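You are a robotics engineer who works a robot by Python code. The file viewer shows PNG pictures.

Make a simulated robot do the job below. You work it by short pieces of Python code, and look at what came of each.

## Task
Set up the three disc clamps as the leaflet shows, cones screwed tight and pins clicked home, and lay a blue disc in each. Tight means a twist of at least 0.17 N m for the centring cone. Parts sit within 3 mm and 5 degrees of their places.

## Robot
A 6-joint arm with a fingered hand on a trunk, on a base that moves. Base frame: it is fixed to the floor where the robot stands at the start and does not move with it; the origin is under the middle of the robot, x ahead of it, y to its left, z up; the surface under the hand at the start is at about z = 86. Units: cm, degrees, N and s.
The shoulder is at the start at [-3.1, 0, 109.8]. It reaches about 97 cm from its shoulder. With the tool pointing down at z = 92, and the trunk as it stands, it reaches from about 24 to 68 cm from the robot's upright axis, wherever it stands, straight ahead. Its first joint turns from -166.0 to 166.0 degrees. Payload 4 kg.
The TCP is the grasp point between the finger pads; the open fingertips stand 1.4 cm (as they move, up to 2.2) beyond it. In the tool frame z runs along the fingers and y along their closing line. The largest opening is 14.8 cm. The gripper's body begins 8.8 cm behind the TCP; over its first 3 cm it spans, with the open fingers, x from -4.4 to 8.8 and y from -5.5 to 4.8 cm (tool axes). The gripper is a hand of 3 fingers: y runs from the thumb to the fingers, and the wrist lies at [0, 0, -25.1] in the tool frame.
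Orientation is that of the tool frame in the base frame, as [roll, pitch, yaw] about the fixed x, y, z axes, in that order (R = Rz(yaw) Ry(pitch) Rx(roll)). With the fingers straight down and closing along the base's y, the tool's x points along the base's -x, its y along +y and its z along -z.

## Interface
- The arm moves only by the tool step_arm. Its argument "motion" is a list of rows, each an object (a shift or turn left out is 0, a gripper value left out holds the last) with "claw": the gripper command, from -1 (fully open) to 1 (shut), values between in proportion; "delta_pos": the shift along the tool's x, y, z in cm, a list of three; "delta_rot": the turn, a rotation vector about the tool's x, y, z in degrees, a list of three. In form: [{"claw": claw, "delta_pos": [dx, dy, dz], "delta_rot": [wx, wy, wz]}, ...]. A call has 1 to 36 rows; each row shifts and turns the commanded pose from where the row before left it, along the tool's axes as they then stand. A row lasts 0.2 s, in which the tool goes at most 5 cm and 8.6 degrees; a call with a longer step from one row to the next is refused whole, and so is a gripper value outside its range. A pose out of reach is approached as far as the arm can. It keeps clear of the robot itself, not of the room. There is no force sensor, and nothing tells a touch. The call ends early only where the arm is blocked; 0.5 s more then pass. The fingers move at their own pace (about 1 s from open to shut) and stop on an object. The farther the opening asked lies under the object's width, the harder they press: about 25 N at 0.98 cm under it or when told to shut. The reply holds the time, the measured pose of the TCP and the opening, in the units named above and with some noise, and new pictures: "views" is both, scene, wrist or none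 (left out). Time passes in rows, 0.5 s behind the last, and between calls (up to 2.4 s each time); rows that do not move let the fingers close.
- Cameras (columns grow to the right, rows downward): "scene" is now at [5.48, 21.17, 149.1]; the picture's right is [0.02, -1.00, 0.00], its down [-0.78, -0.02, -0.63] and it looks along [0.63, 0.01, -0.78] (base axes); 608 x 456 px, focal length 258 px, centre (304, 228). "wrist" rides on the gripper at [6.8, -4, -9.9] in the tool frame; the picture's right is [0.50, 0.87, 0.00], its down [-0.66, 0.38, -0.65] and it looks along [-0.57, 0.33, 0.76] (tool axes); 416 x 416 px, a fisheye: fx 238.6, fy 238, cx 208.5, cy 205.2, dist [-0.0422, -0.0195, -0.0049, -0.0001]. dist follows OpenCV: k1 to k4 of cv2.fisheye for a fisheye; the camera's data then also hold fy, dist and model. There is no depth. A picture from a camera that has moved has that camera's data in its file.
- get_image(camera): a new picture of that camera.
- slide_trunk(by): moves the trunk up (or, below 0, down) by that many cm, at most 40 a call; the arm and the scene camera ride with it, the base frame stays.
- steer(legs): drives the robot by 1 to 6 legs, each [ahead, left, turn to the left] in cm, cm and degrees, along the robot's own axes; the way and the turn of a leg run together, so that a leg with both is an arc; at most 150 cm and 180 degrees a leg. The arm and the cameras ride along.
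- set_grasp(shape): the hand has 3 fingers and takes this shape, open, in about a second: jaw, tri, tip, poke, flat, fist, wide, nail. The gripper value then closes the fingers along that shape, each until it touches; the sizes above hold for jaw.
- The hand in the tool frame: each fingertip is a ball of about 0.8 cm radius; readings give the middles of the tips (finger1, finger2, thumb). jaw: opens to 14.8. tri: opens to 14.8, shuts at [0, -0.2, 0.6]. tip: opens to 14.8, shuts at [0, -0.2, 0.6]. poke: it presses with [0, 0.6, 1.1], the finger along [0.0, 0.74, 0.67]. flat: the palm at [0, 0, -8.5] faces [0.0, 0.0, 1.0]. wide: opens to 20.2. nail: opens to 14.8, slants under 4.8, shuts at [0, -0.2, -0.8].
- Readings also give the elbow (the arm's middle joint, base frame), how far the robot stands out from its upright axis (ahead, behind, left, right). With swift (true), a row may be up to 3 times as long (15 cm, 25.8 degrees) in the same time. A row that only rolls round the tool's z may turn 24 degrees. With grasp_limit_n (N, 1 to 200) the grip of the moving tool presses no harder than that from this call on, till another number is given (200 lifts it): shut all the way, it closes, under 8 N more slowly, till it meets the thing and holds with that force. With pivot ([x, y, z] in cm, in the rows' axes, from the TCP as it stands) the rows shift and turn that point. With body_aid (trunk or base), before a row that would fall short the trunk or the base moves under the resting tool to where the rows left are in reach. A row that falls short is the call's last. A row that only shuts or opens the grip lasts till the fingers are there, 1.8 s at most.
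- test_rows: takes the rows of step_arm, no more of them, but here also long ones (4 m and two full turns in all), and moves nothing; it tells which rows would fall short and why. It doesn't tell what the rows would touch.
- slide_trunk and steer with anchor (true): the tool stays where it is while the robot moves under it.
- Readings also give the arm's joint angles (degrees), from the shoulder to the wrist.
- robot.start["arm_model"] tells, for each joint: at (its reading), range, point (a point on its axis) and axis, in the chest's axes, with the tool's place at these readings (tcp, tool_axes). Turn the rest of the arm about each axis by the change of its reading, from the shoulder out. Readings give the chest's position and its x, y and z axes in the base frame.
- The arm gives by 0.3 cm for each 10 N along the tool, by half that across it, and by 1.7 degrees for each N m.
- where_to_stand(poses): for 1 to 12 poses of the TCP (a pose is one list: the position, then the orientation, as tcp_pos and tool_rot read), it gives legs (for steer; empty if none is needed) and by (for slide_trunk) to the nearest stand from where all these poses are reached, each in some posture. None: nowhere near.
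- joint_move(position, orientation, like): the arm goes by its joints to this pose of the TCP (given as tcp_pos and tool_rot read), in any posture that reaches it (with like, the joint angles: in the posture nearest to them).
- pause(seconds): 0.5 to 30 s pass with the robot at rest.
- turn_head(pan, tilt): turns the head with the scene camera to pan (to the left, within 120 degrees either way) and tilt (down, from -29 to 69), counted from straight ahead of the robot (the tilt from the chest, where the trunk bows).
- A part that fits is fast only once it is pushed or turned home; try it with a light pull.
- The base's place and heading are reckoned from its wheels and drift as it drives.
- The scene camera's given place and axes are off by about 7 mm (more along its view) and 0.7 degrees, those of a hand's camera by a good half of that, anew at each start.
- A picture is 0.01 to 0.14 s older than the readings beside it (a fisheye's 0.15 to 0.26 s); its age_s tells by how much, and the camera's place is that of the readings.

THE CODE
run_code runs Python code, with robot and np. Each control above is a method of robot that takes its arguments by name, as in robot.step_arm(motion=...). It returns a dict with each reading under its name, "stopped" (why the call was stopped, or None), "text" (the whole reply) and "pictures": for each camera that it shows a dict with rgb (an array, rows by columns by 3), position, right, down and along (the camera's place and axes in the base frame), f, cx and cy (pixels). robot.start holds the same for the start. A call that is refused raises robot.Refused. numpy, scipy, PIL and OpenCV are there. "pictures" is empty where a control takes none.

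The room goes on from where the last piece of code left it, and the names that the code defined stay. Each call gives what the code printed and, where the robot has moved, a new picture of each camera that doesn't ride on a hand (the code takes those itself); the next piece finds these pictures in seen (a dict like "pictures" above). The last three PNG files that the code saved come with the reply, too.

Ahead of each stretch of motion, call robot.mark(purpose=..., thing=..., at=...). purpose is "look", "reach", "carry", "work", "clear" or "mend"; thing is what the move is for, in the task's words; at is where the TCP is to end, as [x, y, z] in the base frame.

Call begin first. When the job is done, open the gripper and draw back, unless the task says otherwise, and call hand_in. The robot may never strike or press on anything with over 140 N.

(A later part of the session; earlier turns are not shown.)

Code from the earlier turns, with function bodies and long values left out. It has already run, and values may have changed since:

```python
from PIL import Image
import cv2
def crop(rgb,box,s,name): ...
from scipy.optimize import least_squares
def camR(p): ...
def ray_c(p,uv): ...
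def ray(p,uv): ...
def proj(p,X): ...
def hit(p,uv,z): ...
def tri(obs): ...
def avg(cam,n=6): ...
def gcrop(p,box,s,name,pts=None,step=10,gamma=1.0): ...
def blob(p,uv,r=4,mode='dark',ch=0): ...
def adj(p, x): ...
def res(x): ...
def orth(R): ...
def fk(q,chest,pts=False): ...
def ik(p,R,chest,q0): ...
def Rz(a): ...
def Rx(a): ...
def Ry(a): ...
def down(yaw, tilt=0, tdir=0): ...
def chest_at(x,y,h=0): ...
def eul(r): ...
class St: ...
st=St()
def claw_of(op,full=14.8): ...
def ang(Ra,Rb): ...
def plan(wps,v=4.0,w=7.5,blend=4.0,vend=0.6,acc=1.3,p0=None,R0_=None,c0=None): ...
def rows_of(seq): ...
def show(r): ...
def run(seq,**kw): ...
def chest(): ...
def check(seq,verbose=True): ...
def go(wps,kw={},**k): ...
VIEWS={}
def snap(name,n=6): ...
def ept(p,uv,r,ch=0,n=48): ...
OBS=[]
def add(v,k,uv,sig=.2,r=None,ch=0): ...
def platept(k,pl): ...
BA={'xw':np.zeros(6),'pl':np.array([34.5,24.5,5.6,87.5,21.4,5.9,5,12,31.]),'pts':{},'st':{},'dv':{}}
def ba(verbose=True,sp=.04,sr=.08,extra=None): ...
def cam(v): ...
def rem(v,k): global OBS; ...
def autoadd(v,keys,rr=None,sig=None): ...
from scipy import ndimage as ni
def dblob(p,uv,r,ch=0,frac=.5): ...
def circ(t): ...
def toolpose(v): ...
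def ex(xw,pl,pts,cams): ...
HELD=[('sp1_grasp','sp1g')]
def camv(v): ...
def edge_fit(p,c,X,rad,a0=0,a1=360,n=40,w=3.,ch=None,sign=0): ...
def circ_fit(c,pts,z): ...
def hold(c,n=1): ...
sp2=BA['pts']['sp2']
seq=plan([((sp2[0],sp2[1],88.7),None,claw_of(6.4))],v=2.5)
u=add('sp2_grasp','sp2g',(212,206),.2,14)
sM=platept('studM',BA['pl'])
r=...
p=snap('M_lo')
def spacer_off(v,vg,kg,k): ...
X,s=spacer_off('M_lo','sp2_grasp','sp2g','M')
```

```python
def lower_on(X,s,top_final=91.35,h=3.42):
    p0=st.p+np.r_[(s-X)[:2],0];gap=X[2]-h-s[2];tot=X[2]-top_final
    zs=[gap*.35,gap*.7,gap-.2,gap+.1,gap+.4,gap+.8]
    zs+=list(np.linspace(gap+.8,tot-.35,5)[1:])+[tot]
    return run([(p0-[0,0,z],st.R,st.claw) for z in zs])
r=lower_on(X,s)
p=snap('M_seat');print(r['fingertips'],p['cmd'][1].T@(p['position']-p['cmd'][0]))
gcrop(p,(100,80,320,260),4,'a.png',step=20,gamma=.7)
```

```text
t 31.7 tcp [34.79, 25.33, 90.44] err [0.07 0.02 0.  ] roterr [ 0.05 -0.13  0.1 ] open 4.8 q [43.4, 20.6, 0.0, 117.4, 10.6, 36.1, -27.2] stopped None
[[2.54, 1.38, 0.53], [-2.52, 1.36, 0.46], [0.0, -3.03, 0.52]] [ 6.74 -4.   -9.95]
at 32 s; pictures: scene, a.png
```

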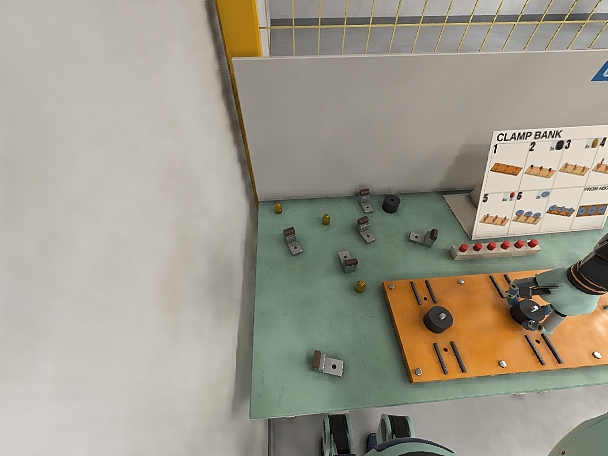

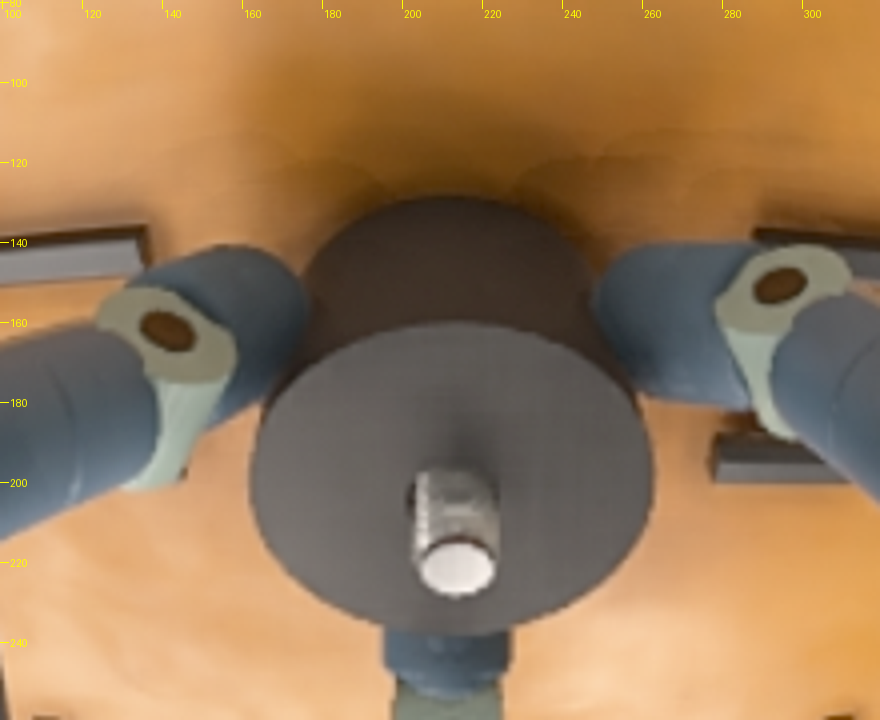

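```python
def tool_ray(v,uv):
    c=camv(v);t,R=toolpose(v);return R.T@(c['position']-t),R.T@ray(c,uv)
for v,uvs in (('w1',[(49,182),(62,129.5)]),('sp1_pre',[(51,182),(114,151.5)]),('sp2_pre',[(54,181),(118,152)]),('sp1_grasp',[(74,182),(142.5,162)])):
    for uv in uvs:
        o,d=tool_ray(v,uv)
        print(v,uv,[o+d*(xx-o[0])/d[0] for xx in (.8,1.0)])
c=camv('w1')
for uv in [(253.5,240),(200,225),(150,208.5),(120,199.5),(85,188),(10,157)]: print(uv,hit(c,uv,86.2))
gcrop(VIEWS['w1'],(0,130,280,260),4,'a.png',step=20,gamma=.8)
gcrop(VIEWS['sp1_pre'],(100,280,340,350),5,'b.png',step=20,gamma=.8)
S2=avg('scene',6);gcrop(S2,(250,170,480,270),5,'c.png',step=20,gamma=.8)
```

```text
w1 (49, 182) [array([ 0.8 , -6.58, -4.54]), array([ 1.  , -6.48, -4.72])]
w1 (62, 129.5) [array([ 0.8 , -7.84, -1.44]), array([ 1.  , -7.7 , -1.74])]
sp1_pre (51, 182) [array([ 0.8 , -6.58, -4.57]), array([ 1.  , -6.49, -4.76])]
sp1_pre (114, 151.5) [array([ 0.8 , -5.19, -1.51]), array([ 1.  , -5.15, -1.8 ])]
sp2_pre (54, 181) [array([ 0.8 , -6.59, -4.57]), array([ 1.  , -6.5 , -4.76])]
sp2_pre (118, 152) [array([ 0.8 , -5.12, -1.56]), array([ 1.  , -5.08, -1.86])]
sp1_grasp (74, 182) [array([ 0.8 , -5.8 , -4.16]), array([ 1.  , -5.73, -4.37])]
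sp1_grasp (142.5, 162) [array([ 0.8 , -3.8 , -1.39]), array([ 1. , -3.8, -1.7])]
(253.5, 240) [72.36 91.79 86.2 ]
(200, 225) [74.11 77.97 86.2 ]
(150, 208.5) [75.12 66.28 86.2 ]
(120, 199.5) [76.08 59.49 86.2 ]
(85, 188) [77.08 51.07 86.2 ]
(10, 157) [78.54 27.42 86.2 ]
at 32 s; pictures: a.png, b.png, c.png
```

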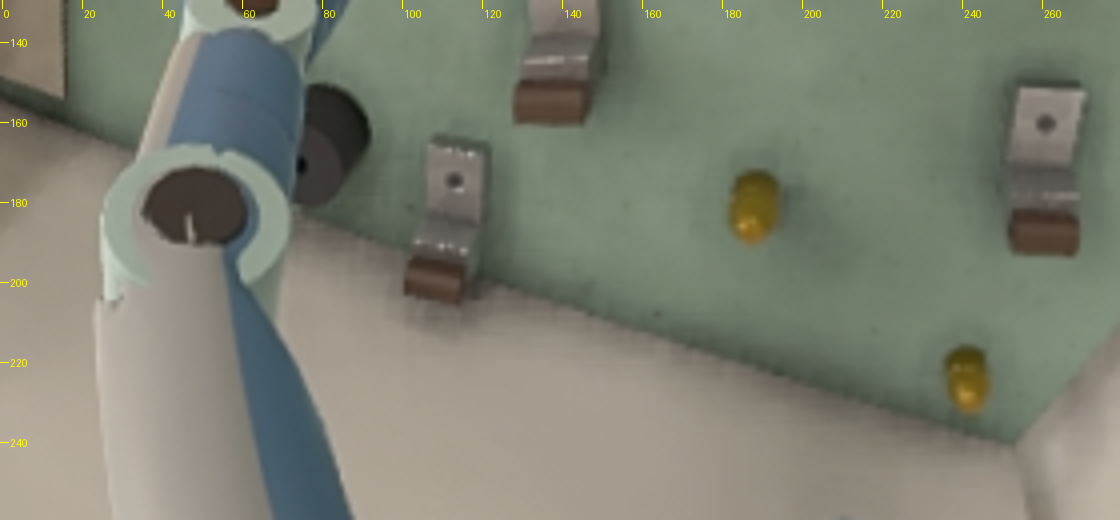

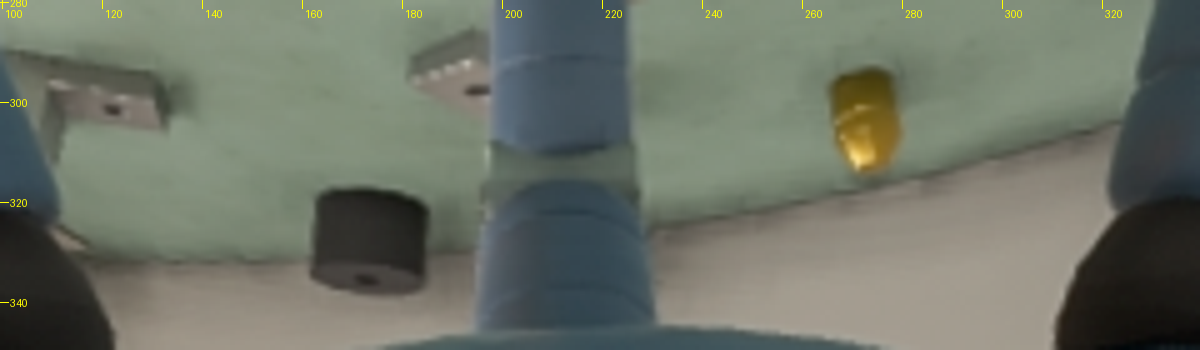

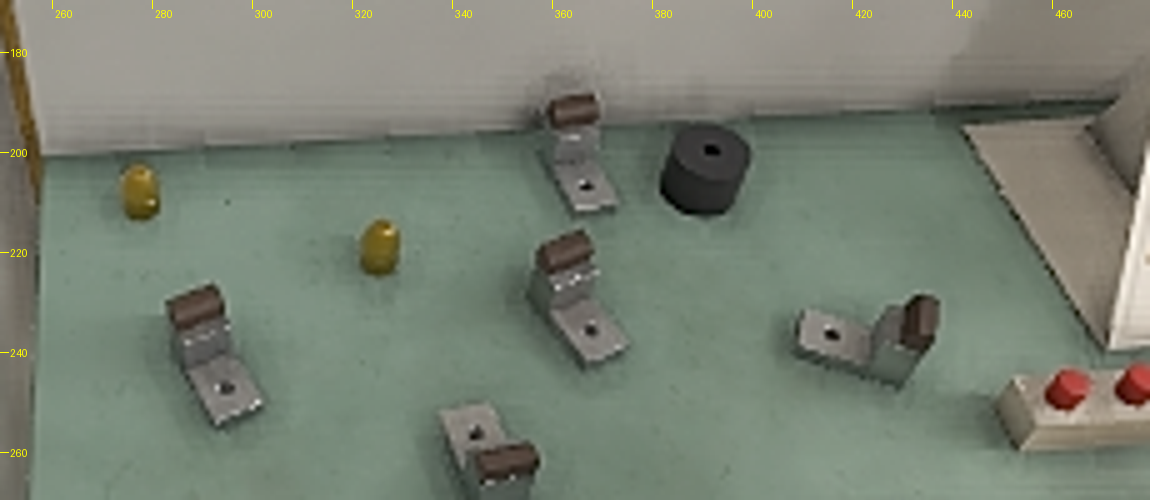

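```python
add('w1','sp3',(74.6,170.6),.5);add('sp1_pre','sp3',(173,335.3),.5)
ba(extra=ex,verbose=False,sp=.04,sr=.06);sp3=BA['pts']['sp3'];print(sp3)
p0=st.p.copy()
robot.mark(purpose='clear',thing='black spacer 2',at=[p0[0],p0[1],97])
r=run(hold(claw_of(6.6)))
robot.mark(purpose='reach',thing='black spacer 3',at=[sp3[0],sp3[1],88.7])
r=go([(p0+[0,0,9.5],None,claw_of(6.8)),((sp3[0]-3,sp3[1]-1,99.5),down(-84.5),None),((sp3[0]-.8,sp3[1],95.3),None,None)],blend=4,v=4.5)
p=snap('sp3_pre');c=cam('sp3_pre');uv=proj(c,sp3);u=dblob(p,uv,12);print(uv,u,hit(c,u,sp3[2]))
gcrop(p,(0,0,416,416),3,'a.png',step=20,gamma=.8,pts=[u])
```

```text
cost 30.8 n 143 
xw [-0.24  0.22  0.22 -0.07  0.14  0.16] +- [0.05 0.22 0.25 0.07 0.1  0.08] 
pl [34.7  25.28  5.44 87.95 21.02  5.8   4.78 11.18 30.05] +- [0.06 0.06 0.09 0.33 0.04 0.01 0.11 0.04 0.06] 
stands {0: array([-0.06, -0.3 , -0.04])}
[70.61 48.9  89.61]
t 32.7 tcp [34.71, 25.32, 90.34] err [-0.01  0.01 -0.1 ] roterr [ 0.05 -0.13  0.1 ] open 6.55 q [43.4, 20.7, 0.0, 117.4, 10.6, 35.9, -27.3] stopped None
rows 16 maxerr 0.00 qmin [  5.03  11.57   0.    50.55   0.81  37.64 -26.71] qmax [ 44.19  48.05   0.   117.16  10.02  72.8  -10.71] qend [  5.03  48.05   0.    50.55   0.81  72.57 -10.71]
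t 36.4 tcp [69.77, 49.01, 95.2] err [-0.04  0.11 -0.1 ] roterr [-0.18 -0.22 -0.2 ] open 6.7 q [4.9, 48.0, 0.0, 50.9, 0.6, 72.1, -10.3] stopped None
[218.3  150.32] [220.32 152.18] [70.82 48.86 89.61]
at 36 s; pictures: scene, a.png
```

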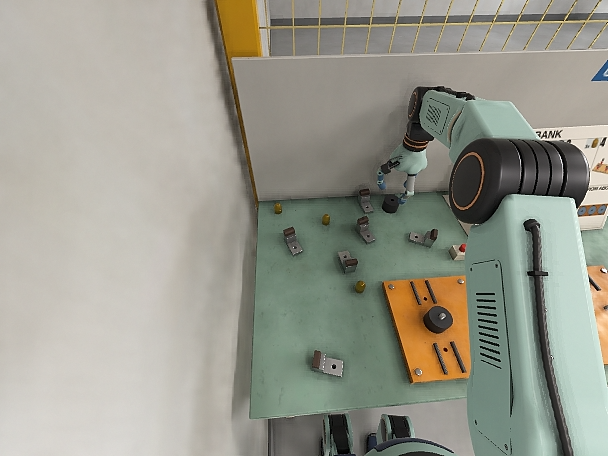

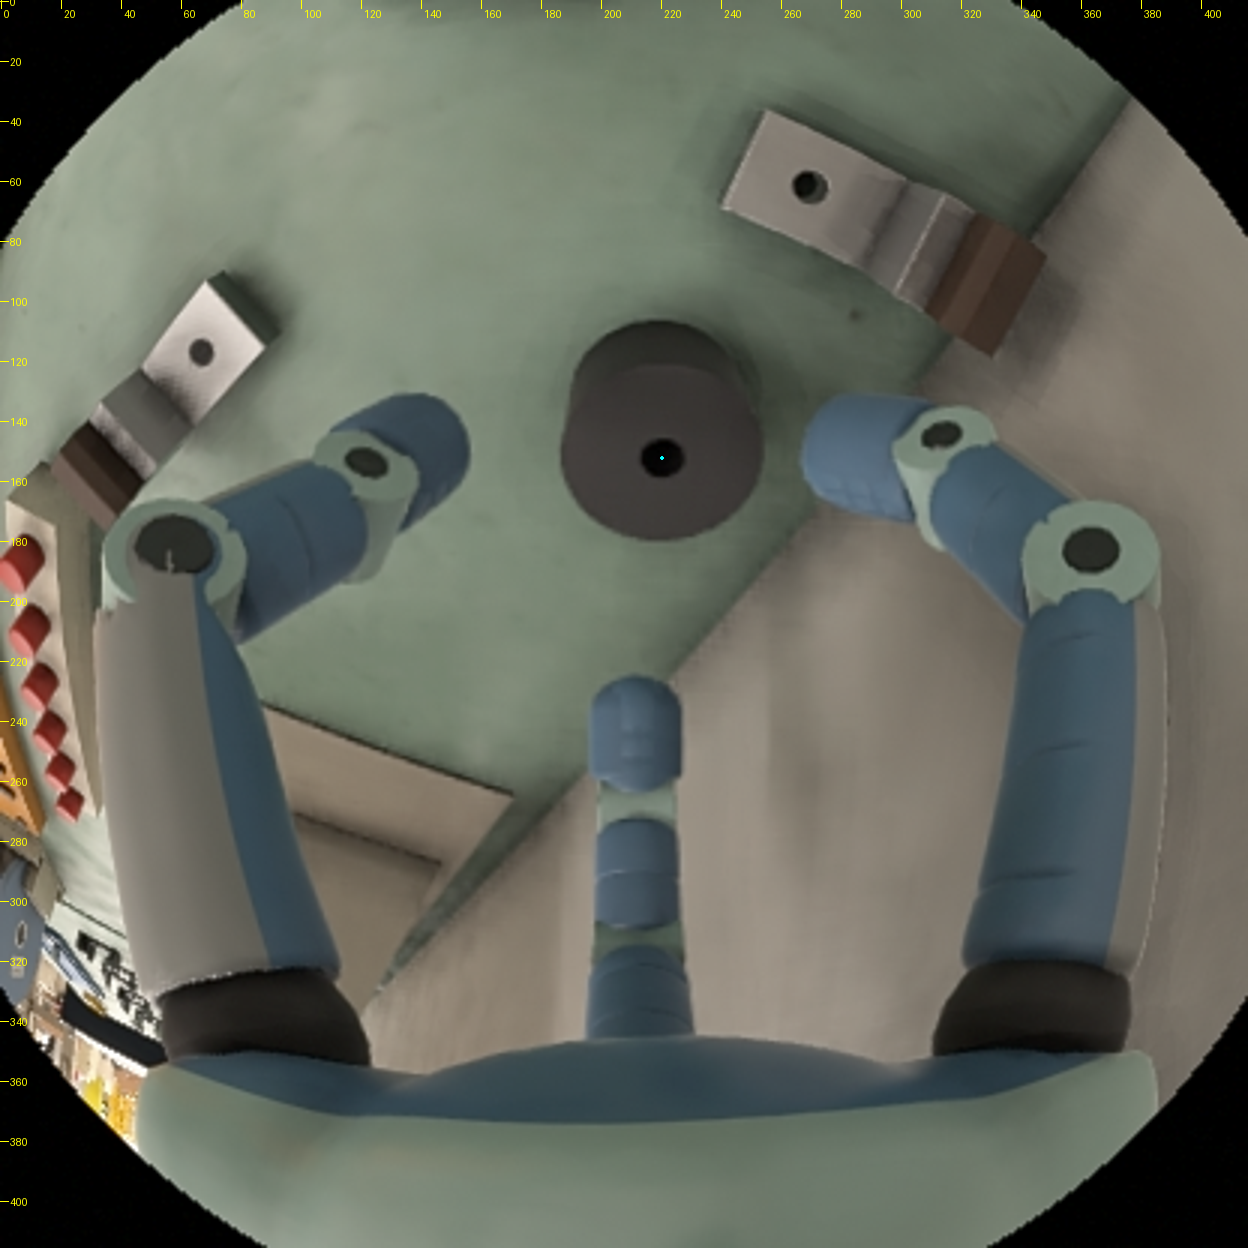

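```python
add('sp3_pre','sp3',u,.2);add('sp3_pre','j5',(269.5,62),.4);add('sp3_pre','j6',(66.7,117),.3,7)
ba(extra=ex,verbose=False,sp=.04,sr=.06);sp3=BA['pts']['sp3'];print(sp3)
c=camv('sp3_pre')
def toplate(X): return Rz(-BA['pl'][2])@(np.array(X)-[BA['pl'][0],BA['pl'][1],0])
for uv in [(376,32),(348,73),(305,127),(262,180),(225,224),(194,258)]: X=hit(c,uv,86.2);print(X,toplate(X))
print('sp3',toplate(sp3))
gcrop(VIEWS['sp3_pre'],(230,25,360,125),9,'a.png',gamma=.7,step=5)
gcrop(VIEWS['sp3_pre'],(5,80,105,185),10,'b.png',gamma=.7,step=5)
gcrop(VIEWS['L_lo'],(365,155,416,240),11,'c.png',gamma=.7,step=5)
```

```text
cost 32.8 n 149 
xw [-0.24  0.21  0.21 -0.1   0.17  0.12] +- [0.05 0.22 0.25 0.07 0.09 0.06] 
pl [34.73 25.29  5.48 87.96 21.03  5.8   4.78 11.18 30.05] +- [0.05 0.06 0.08 0.33 0.04 0.01 0.11 0.04 0.06] 
stands {0: array([-0.1 , -0.31, -0.03])}
[70.81 48.85 89.59]
[75.22 68.12 86.2 ] [44.4  38.77 86.2 ]
[75.93 61.22 86.2 ] [44.45 31.83 86.2 ]
[76.5  54.21 86.2 ] [44.35 24.8  86.2 ]
[77.21 47.41 86.2 ] [44.4  17.96 86.2 ]
[77.96 40.45 86.2 ] [44.48 10.96 86.2 ]
[78.61 32.91 86.2 ] [44.41  3.39 86.2 ]
sp3 [38.17 20.   89.59]
at 36 s; pictures: a.png, b.png, c.png
```

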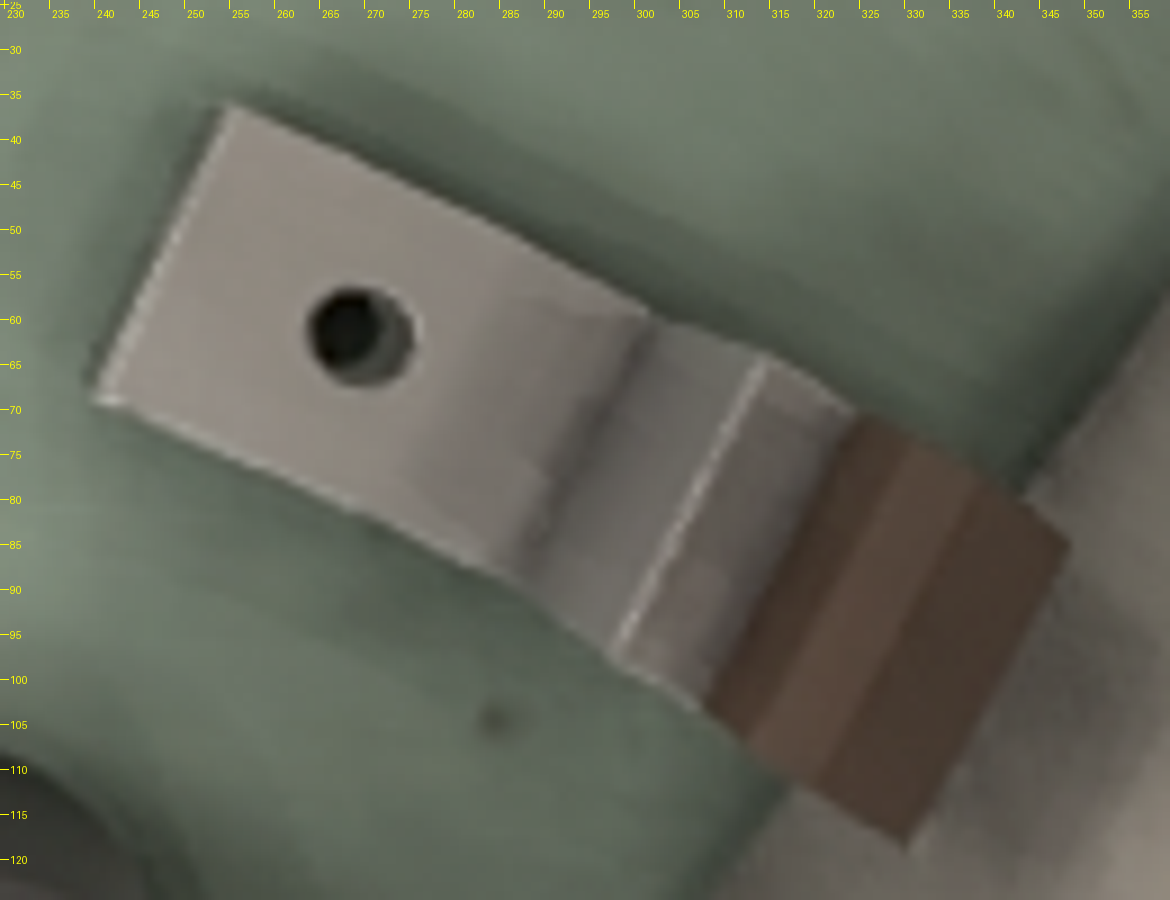

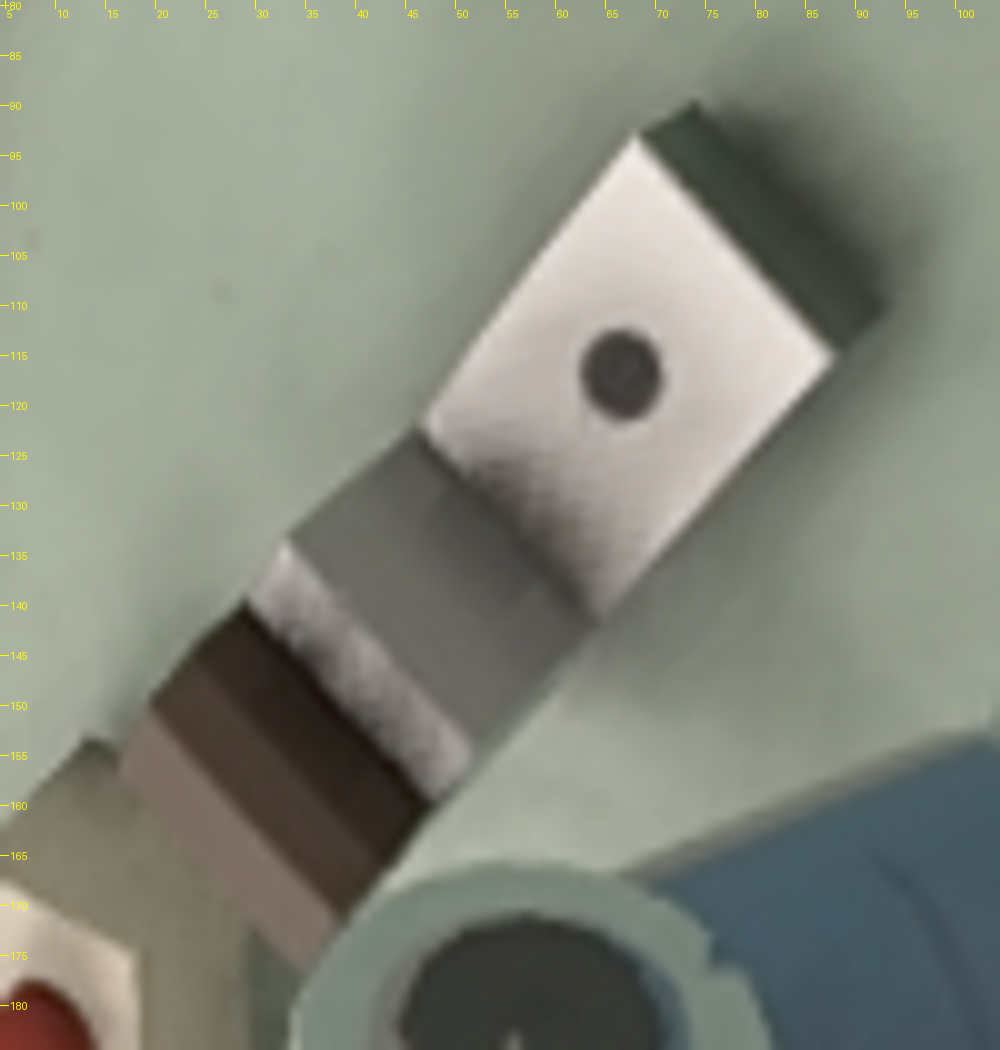

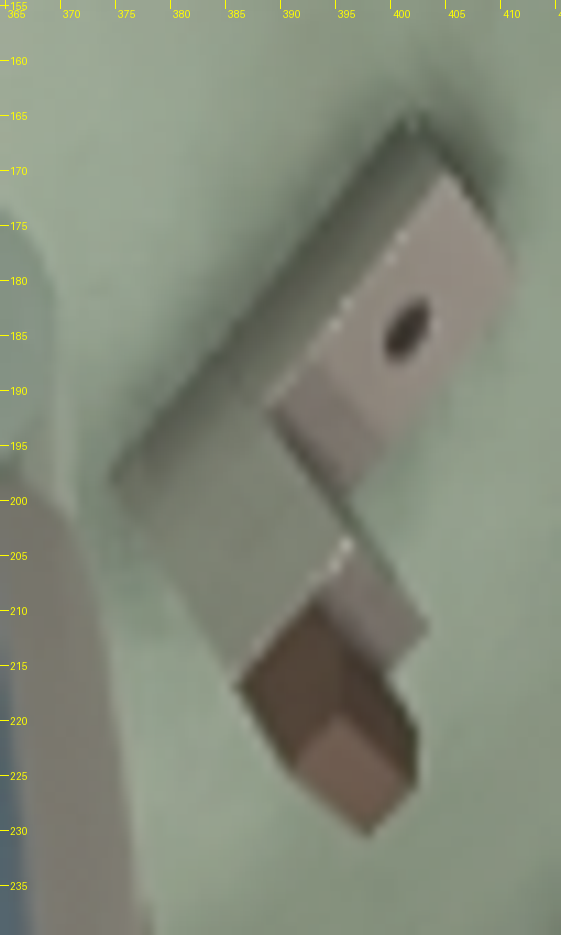

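```python
JOBS={('sp3_pre','j5'):{'A+':(254.7,35.8),'A-':(240,69),'B+':(302.5,60),'B-':(286.5,88.5),'C+':(315.2,63.7),'C-':(297.7,98.3),'D+':(325,70.3),'D-':(307.5,103.3),'E+':(330.5,72.5),'E-':(312.7,106.7),'F+':(339,77.5),'F-':(320,112),'G+':(348.5,85),'G-':(330.2,119),'O0':(269.5,62)},
('sp3_pre','j6'):{'A+':(88,115),'A-':(68,92.7),'a+':(93.2,110.3),'a-':(74,89.3),'B+':(64.5,141.7),'B-':(46.3,122),'C+':(52,154.7),'C-':(33,133.2),'D+':(48,159.5),'D-':(29,139.3),'E-':(24,144.5),'F-':(19.3,150),'G-':(16,156),'O0':(66.6,117)},
('L_lo','j6'):{'a-':(401.5,164.7),'A-':(405,170),'A+':(411.3,178),'B-':(389,191.3),'C-':(396.5,203.7),'C+':(403.5,211.7),'D-':(393.5,209),'D+':(399.5,215.5),'H-':(386,217),'I-':(374.5,198),'G-':(391,225),'G+':(398,230.5),'F-':(395.5,219.5),'F+':(402.5,226),'O0':(401.5,184.6)}}
def jvert(k,m):
    s0,s1,s2,s3,s4,hf,hs,h2,h3,w=m
    s,z={'A':(s0,hf),'a':(s0,0),'B':(s1,hf),'C':(s1,hs),'D':(s2,hs),'E':(s2,h2),'F':(s3,h3),'G':(s4,h3),'H':(s4,hs),'I':(s4,0),'O':(0,hf)}[k[0]]
    return np.array([s,{'+':.5,'-':-.5,'0':0}[k[1]]*w,z])
def f(x):
    m=x[:10];zt=x[10];J={'j5':x[11:14],'j6':x[14:17]};r=[]
    for (v,j),d in JOBS.items():
        c=camv(v)
        for k,uv in d.items(): r+=list(proj(c,np.r_[J[j][:2],zt]+Rz(J[j][2])@jvert(k,m))-uv)
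    r.append((zt+m[5]-BA['pts']['j5'][2])/.03)
    return r
s=least_squares(f,np.r_[-1.6,2,2.6,3,4,.9,3.4,4.2,4.9,2.8,86.2,69.9,56.4,10,58.1,43.7,-100],loss='soft_l1')
print(s.x,np.std(s.fun));JM=s.x[:10];ZT=s.x[10];JP={'j5':s.x[11:14],'j6':s.x[14:17]}
for k in ('G+','G-','F-','C-','A-'):
    X=np.r_[JP['j5'][:2],ZT]+Rz(JP['j5'][2])@jvert(k,JM);d=X-sp3;print(k,X,toplate(X),np.hypot(d[0],d[1]),np.degrees(np.arctan2(d[1],d[0])))
```

```text
[  -1.83    2.2     3.07    3.49    4.44    1.06    3.51    4.42    4.95    2.95   86.08   69.93   56.5    15.01   58.02   43.73 -110.71] 0.3744433032528901
G+ [73.84 59.07 91.03] [42.16 29.89 91.03] 10.659168792377164 73.49724679329671
G- [74.6  56.22 91.03] [42.65 26.98 91.03] 8.290026658170007 62.78445834040708
F- [73.68 55.98 91.03] [41.71 26.82 91.03] 7.684359580587017 68.03277837541393
C- [72.44 55.64 89.59] [40.44 26.61 89.59] 6.987325659641299 76.48087902672097
A- [68.55 54.6  87.14] [36.47 25.94 87.14] 6.178085971026364 111.45599468116315
at 36 s; pictures: none, as the robot has not moved
```

```python
seq=plan([((sp3[0],sp3[1],92),None,claw_of(6.4)),((sp3[0],sp3[1],88.7),None,claw_of(6.2))],v=2.2)
seq.append((seq[-1][0],seq[-1][1],claw_of(3.8)))
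r=run(seq,grasp_limit_n=15);print(r['fingertips'])
p=snap('sp3_grasp');u=add('sp3_grasp','sp3g',(212,206),.2,14);print(u)
assert 4.3<r['opening']<5
sR=platept('studR',BA['pl'])
robot.mark(purpose='carry',thing='black spacer 3',at=[sR[0],sR[1],90.4])
r=go([((sp3[0]-.5,sp3[1],98),None,None),((47,31,100.5),down(-100),None),((sR[0],sR[1]+1,101),down(-114.5),None),((sR[0],sR[1],97.2),down(-114.5),None)],blend=9,v=4.5)
p=snap('R_lo');print(r['fingertips'])
autoadd('R_lo',['Rn','Rf'])
gcrop(p,(0,0,416,416),3,'a.png',step=20,gamma=.8,pts=[o[2] for o in OBS if o[0]=='R_lo'])
HELD.append(('sp3_grasp','sp3g'))
ba(extra=ex,verbose=False,sp=.04,sr=.06)
X,s=spacer_off('R_lo','sp3_grasp','sp3g','R')
```

```text
t 38.7 tcp [70.95, 48.87, 88.53] err [ 0.14  0.02 -0.17] roterr [-0.19 -0.12 -0.2 ] open 4.66 q [4.8, 54.4, 0.0, 49.2, 0.7, 67.4, -10.3] stopped None
[[2.45, 1.4, 0.48], [-2.57, 1.53, 0.47], [0.0, -3.02, 0.52]]
[210.84 203.75]
rows 19 maxerr 0.00 qmin [  4.93  19.47   0.    48.57   0.81  56.65 -36.57] qmax [ 57.59  53.3    0.    96.41   8.39  74.07 -10.67] qend [ 57.59  38.07   0.    74.15   8.39  63.24 -36.57]
t 42.9 tcp [36.66, 4.54, 97.11] err [-0.08  0.18 -0.09] roterr [ 0.23 -0.22 -0.1 ] open 4.65 q [57.7, 38.2, 0.0, 74.1, 8.7, 63.3, -36.6] stopped None
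[[2.43, 1.4, 0.54], [-2.61, 1.38, 0.5], [0.0, -3.02, 0.52]]
Rn [143.78 130.11] [ 1.17 -0.87]
Rf [276.36 129.55] [-0.48 -1.13]
cost 42.4 n 158 
xw [-0.23  0.23  0.21 -0.08  0.18  0.11] +- [0.05 0.22 0.25 0.07 0.08 0.06] 
pl [34.75 25.29  5.51 87.94 21.02  5.79  4.79 11.18 30.05] +- [0.04 0.05 0.06 0.33 0.03 0.01 0.11 0.04 0.05] 
stands {0: array([-0.12, -0.3 , -0.05])}
R_lo [210.49 205.03] top [36.61  4.28 98.16] stud [36.76  4.36 92.73] off [-0.16 -0.08  5.43] dv [-0.01  0.08 -0.08 -0.03 -0.01  0.02]
at 43 s; pictures: scene, a.png
```

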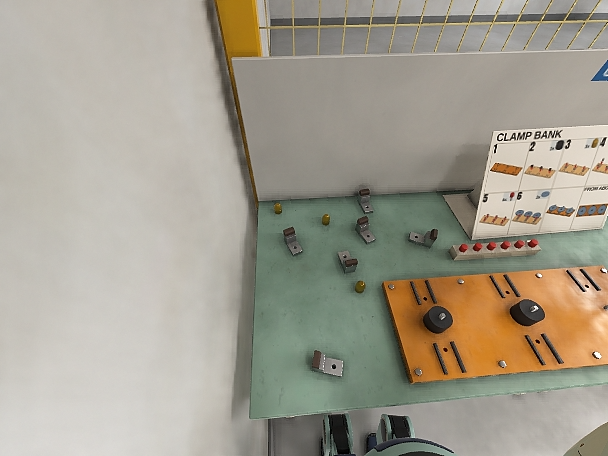

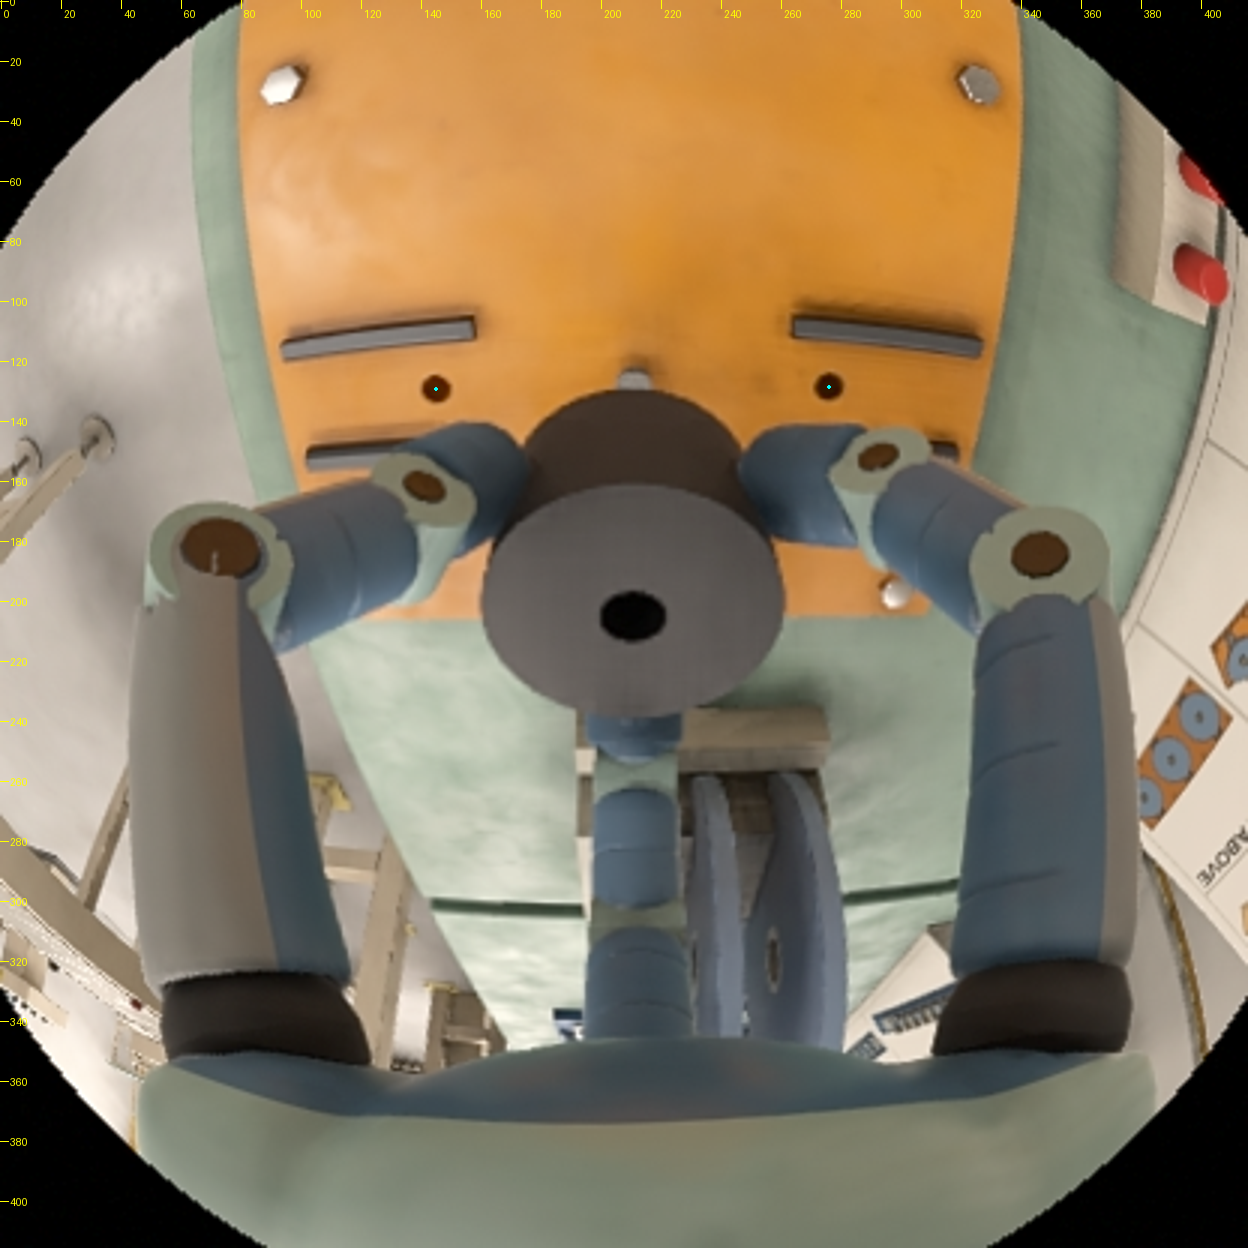

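```python
def pnp(v,obs=None,sl=.15,sz=.5,sr=.06):
    c0=cam(v);oo=obs or [(platept(o[1],BA['pl']) if platept(o[1],BA['pl']) is not None else BA['pts'][o[1]],o[2],o[3]) for o in OBS if o[0]==v]
    def mk(x):
        c=adj(c0,np.r_[0,0,0,x[3:]]);c['position']=c0['position']+x[:3];return c
    def f(x):
        c=mk(x);return np.r_[np.ravel([(proj(c,X)-u)/sg for X,u,sg in oo]),x[:3]/[sl,sl,sz],x[3:]/sr]
    s=least_squares(f,np.zeros(6));print('pnp',v,s.x,'res',s.fun[:-6]);return mk(s.x)
for v,vg,kg,k in (('L_lo','sp1_grasp','sp1g','L'),('M_lo','sp2_grasp','sp2g','M'),('R_lo','sp3_grasp','sp3g','R')):
    c=pnp(v);zoff=BA['pts'][kg][2]-camv(vg)['position'][2]
    X=hit(c,dblob(VIEWS[v],(211,205),14),c['position'][2]+zoff);s=platept('stud'+k,BA['pl']);print(zoff,X,X-s)
    e=edge_fit(VIEWS[v],c,X,2.5,w=4);print(circ_fit(c,e,X[2]))
```

```text
pnp L_lo [-0.06 -0.05 -0.04 -0.01 -0.03  0.02] res [ 0.05  0.13  0.09  0.01 -0.42  0.25 -0.36  0.25  0.23  0.08 -0.24 -0.77 -0.59  0.15  0.23 -0.39  0.09 -0.05]
-8.920985058544659 [32.65 45.99 96.7 ] [-0.07 -0.22  3.97]
(array([32.66, 45.97,  2.56]), np.float64(0.04414662679235917))
pnp M_lo [ 0.07  0.03 -0.01 -0.01  0.02 -0.02] res [-0.09 -0.19 -0.24 -0.02  1.05  0.5  -0.02  0.04]
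-8.901416872053531 [34.82 25.28 98.07] [ 0.07 -0.01  5.33]
(array([34.81, 25.27,  2.52]), np.float64(0.022641390736444753))
pnp R_lo [-0.02  0.03  0.24  0.   -0.01  0.02] res [-0.09 -0.58  0.    0.57]
-8.95636632512874 [36.6   4.33 98.29] [-0.17 -0.03  5.56]
(array([36.61,  4.31,  2.54]), np.float64(0.052250762111833236))
at 43 s; pictures: none, as the robot has not moved
```

```python
r=lower_on(np.array([36.6,4.32,98.14]),s)
p=snap('R_seat');print(r['fingertips'],p['cmd'][1].T@(p['position']-p['cmd'][0]))
gcrop(p,(100,80,320,260),4,'a.png',step=20,gamma=.7)
gcrop(p,(280,100,416,380),4,'b.png',step=20,gamma=1)
```

```text
t 45.3 tcp [36.84, 4.41, 90.47] err [-0.06  0.01  0.06] roterr [ 0.1  -0.27 -0.2 ] open 4.68 q [56.7, 42.9, 0.0, 77.0, 9.3, 55.5, -36.9] stopped None
[[2.52, 1.39, 0.44], [-2.48, 1.51, 0.56], [0.0, -3.02, 0.52]] [  6.84  -4.09 -10.01]
at 45 s; pictures: scene, a.png, b.png
```

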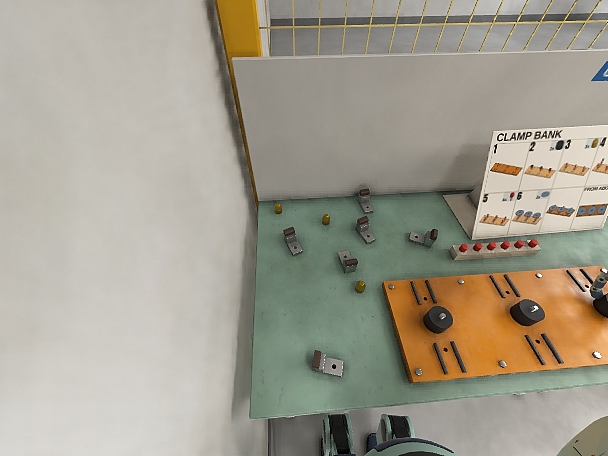

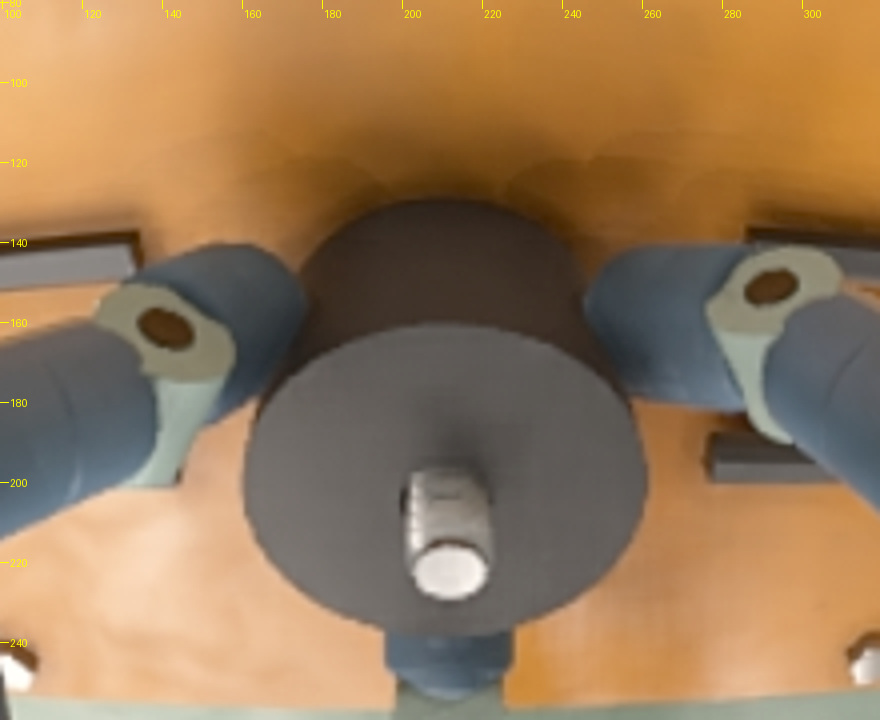

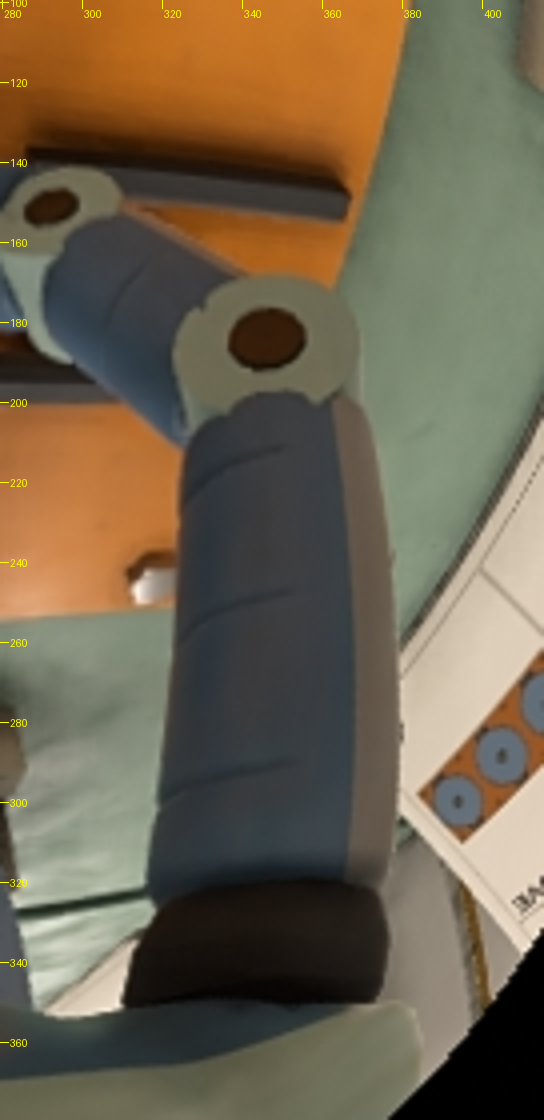

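```python
p0=st.p.copy()
robot.mark(purpose='clear',thing='black spacer 3',at=[p0[0],p0[1],97])
r=run(hold(claw_of(6.6)))
robot.mark(purpose='reach',thing='centring cone 1',at=[41.4,62,87.9])
r=go([(p0+[0,0,9.5],down(-100),claw_of(6.8)),((42,16,106),down(-52),claw_of(6.8))],blend=5,v=4.5,vend=2)
p=snap('leaf',10)
im=Image.fromarray(p['rgb']).rotate(180).resize((1248,1248),Image.LANCZOS);im.save('a.png')
gcrop(VIEWS['sp1_grasp'],(155,250,205,310),14,'b.png',step=5)
```

```text
t 46.6 tcp [36.9, 4.51, 90.29] err [ 0.    0.11 -0.12] roterr [ 0.23 -0.22 -0.2 ] open 6.48 q [56.7, 43.0, 0.0, 77.0, 9.4, 55.4, -36.9] stopped None
rows 12 maxerr 0.00 qmin [ 47.19  23.36   0.    74.29   6.99  56.73 -87.46] qmax [ 57.28  42.08   0.    82.5    8.87  68.23 -38.5 ] qend [ 47.19  23.36   0.    82.5    6.99  68.23 -87.46]
t 49.6 tcp [41.94, 15.96, 105.82] err [-0.06 -0.04 -0.18] roterr [-0.36 -0.03 -0.1 ] open 6.57 q [47.1, 23.3, 0.0, 82.8, 6.9, 67.8, -87.2] stopped None
at 50 s; pictures: scene, a.png, b.png
```

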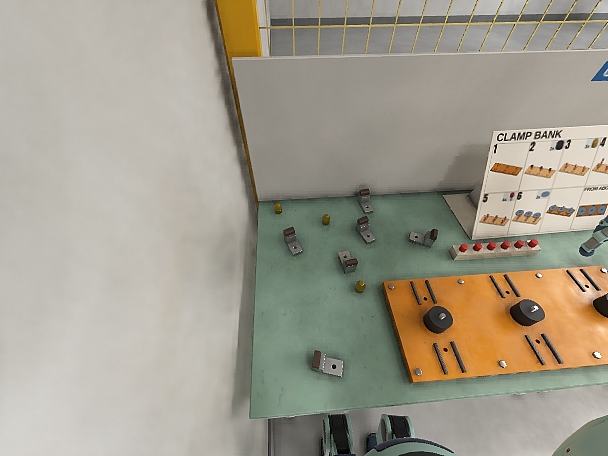

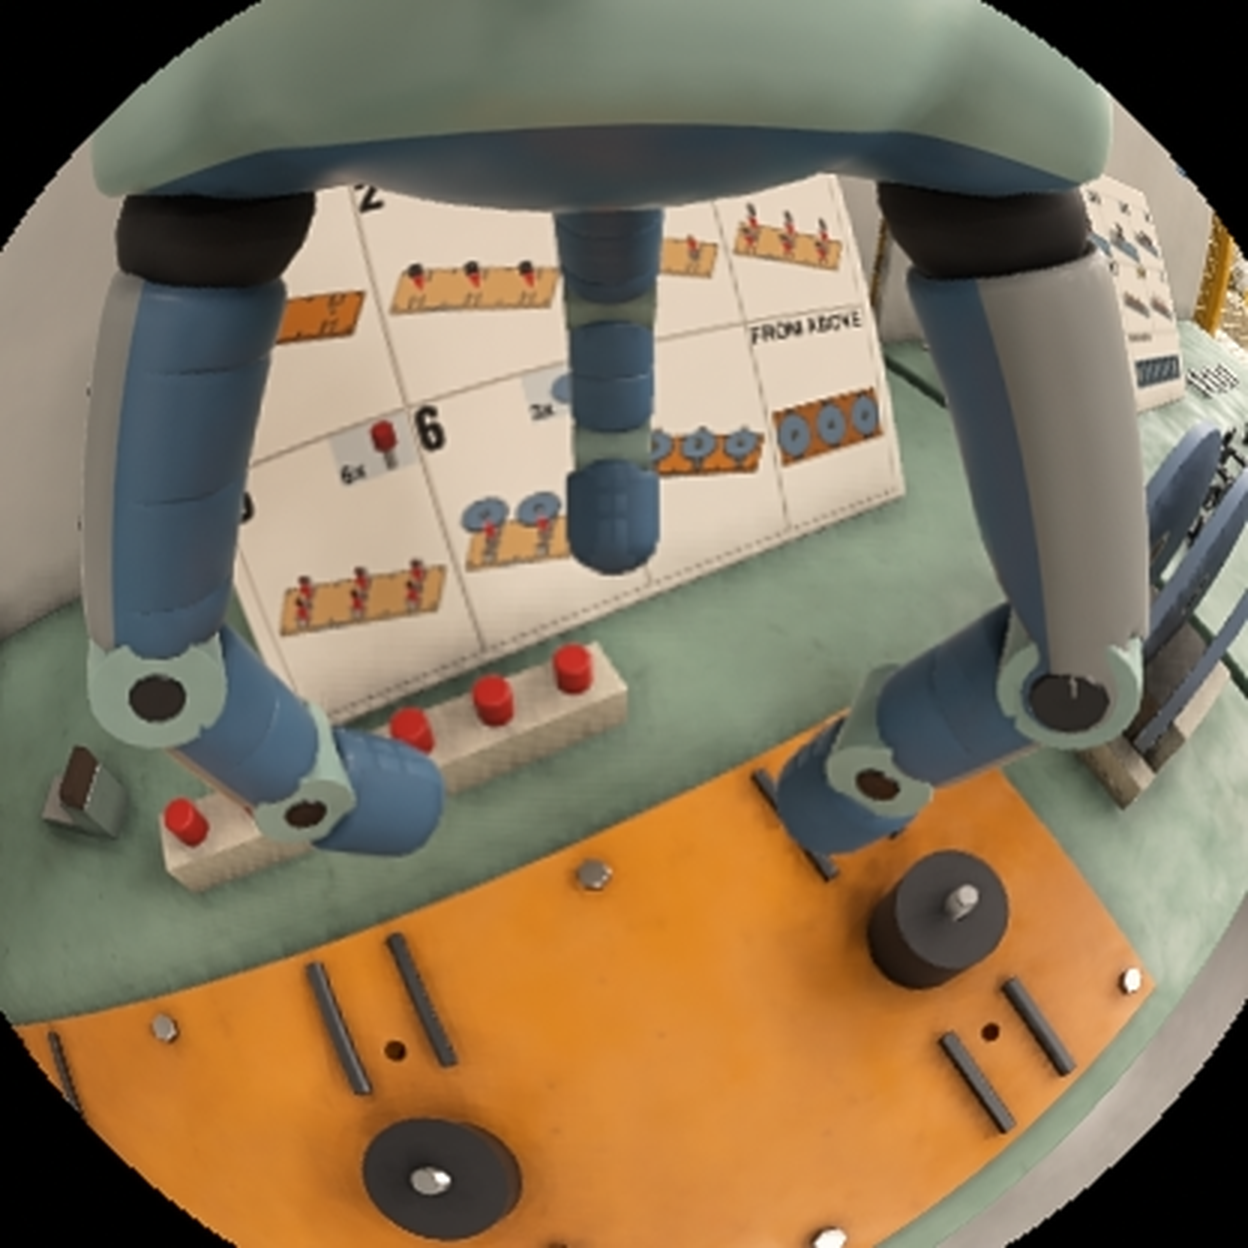

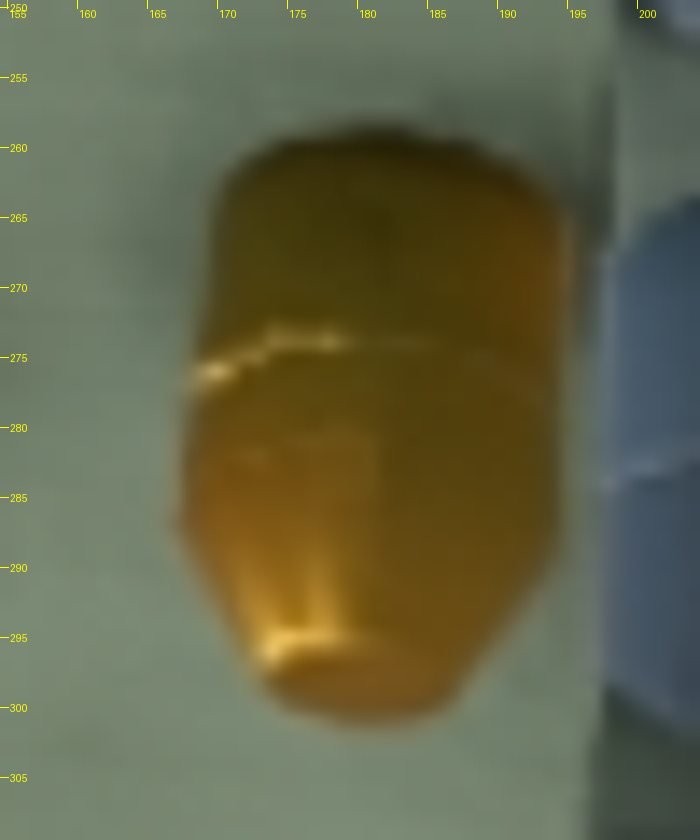

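```python
from scipy.spatial import ConvexHull
from skimage import measure
```

```text
Traceback (most recent call last):
  File "code33", line 3, in <module>
    from skimage import measure
ModuleNotFoundError: No module named 'skimage'
at 50 s; pictures: none, as the robot has not moved
```

```python
from scipy.spatial import ConvexHull
def outline(p,uv,r,score,thr,up=6):
    u,v=int(uv[0]),int(uv[1]);x0,y0=max(u-r,0),max(v-r,0)
    a=p['rgb'][y0:v+r+1,x0:u+r+1].astype(np.float32)
    g=cv2.resize(score(a),None,fx=up,fy=up,interpolation=cv2.INTER_CUBIC)
    lab,n=ni.label(g>thr);k=lab[int((uv[1]-y0+.5)*up),int((uv[0]-x0+.5)*up)]
    if k==0: k=1+np.argmax(ni.sum(g>thr,lab,range(1,n+1)))
    m=ni.binary_fill_holes(lab==k).astype(np.uint8)
    c=max(cv2.findContours(m,cv2.RETR_EXTERNAL,cv2.CHAIN_APPROX_NONE)[0],key=len)[:,0,:].astype(float)
    return (c[::up]+.5)/up-.5+[x0,y0]
yel=lambda a:((a[...,0]+a[...,1])/2-a[...,2])/((a[...,0]+a[...,1])/2+a[...,2]+8)
TH=np.linspace(0,2*np.pi,48,endpoint=False);CIR=np.c_[np.cos(TH),np.sin(TH),0*TH]
def rev_pts(X,prof,R=np.eye(3)): return X+np.vstack([CIR*r+[0,0,z] for r,z in prof])@R.T
def hull_d(U,pts):
    h=ConvexHull(U).equations;return (pts@h[:,:2].T+h[:,2]).max(1)
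CO={}
for v,k,uv,r_ in [('sp1_grasp','c1',(181,280),28),('sp1_pre','c1',(187,226),24),('sp2_pre','c1',(165,279),20),('w1','c1',(212,53),14),('w1','c2',(188,181),14),('w1','c3',(241,224),14),('sp1_pre','c2',(272,303),15),('sp2_pre','c2',(319,287),16),('sp2_pre','c3',(400,236),15)]:
    CO[(v,k)]=outline(VIEWS[v],uv,r_,yel,.36)
def f(x):
    r1,h1,r2,h2=x[:4];r=[]
    for (v,k),pts in CO.items():
        i=4+2*(int(k[1])-1);r+=list(hull_d(proj(camv(v),rev_pts(np.r_[x[i:i+2],x[10]],[(r1,0),(r1,h1),(r2,h2)])),pts))
    return r
s=least_squares(f,[1.15,2.2,.6,3.4,41.4,62,63.8,69.9,68.2,85,86.1],loss='soft_l1',f_scale=.4);print(s.x,np.std(s.fun))
CM=s.x[:4];CP={'c1':s.x[4:6],'c2':s.x[6:8],'c3':s.x[8:10]}
print([toplate(np.r_[a,86]) for a in CP.values()])
gcrop(VIEWS['sp1_grasp'],(155,250,205,310),14,'b.png',step=5,pts=CO[('sp1_grasp','c1')])
```

```text
[ 1.05  2.37  0.46  3.42 41.68 62.16 64.03 70.05 68.37 85.24 86.08] 2.462593569905998
[array([10.44, 36.04, 86.  ]), array([33.45, 41.75, 86.  ]), array([39.23, 56.45, 86.  ])]
at 50 s; pictures: b.png
```

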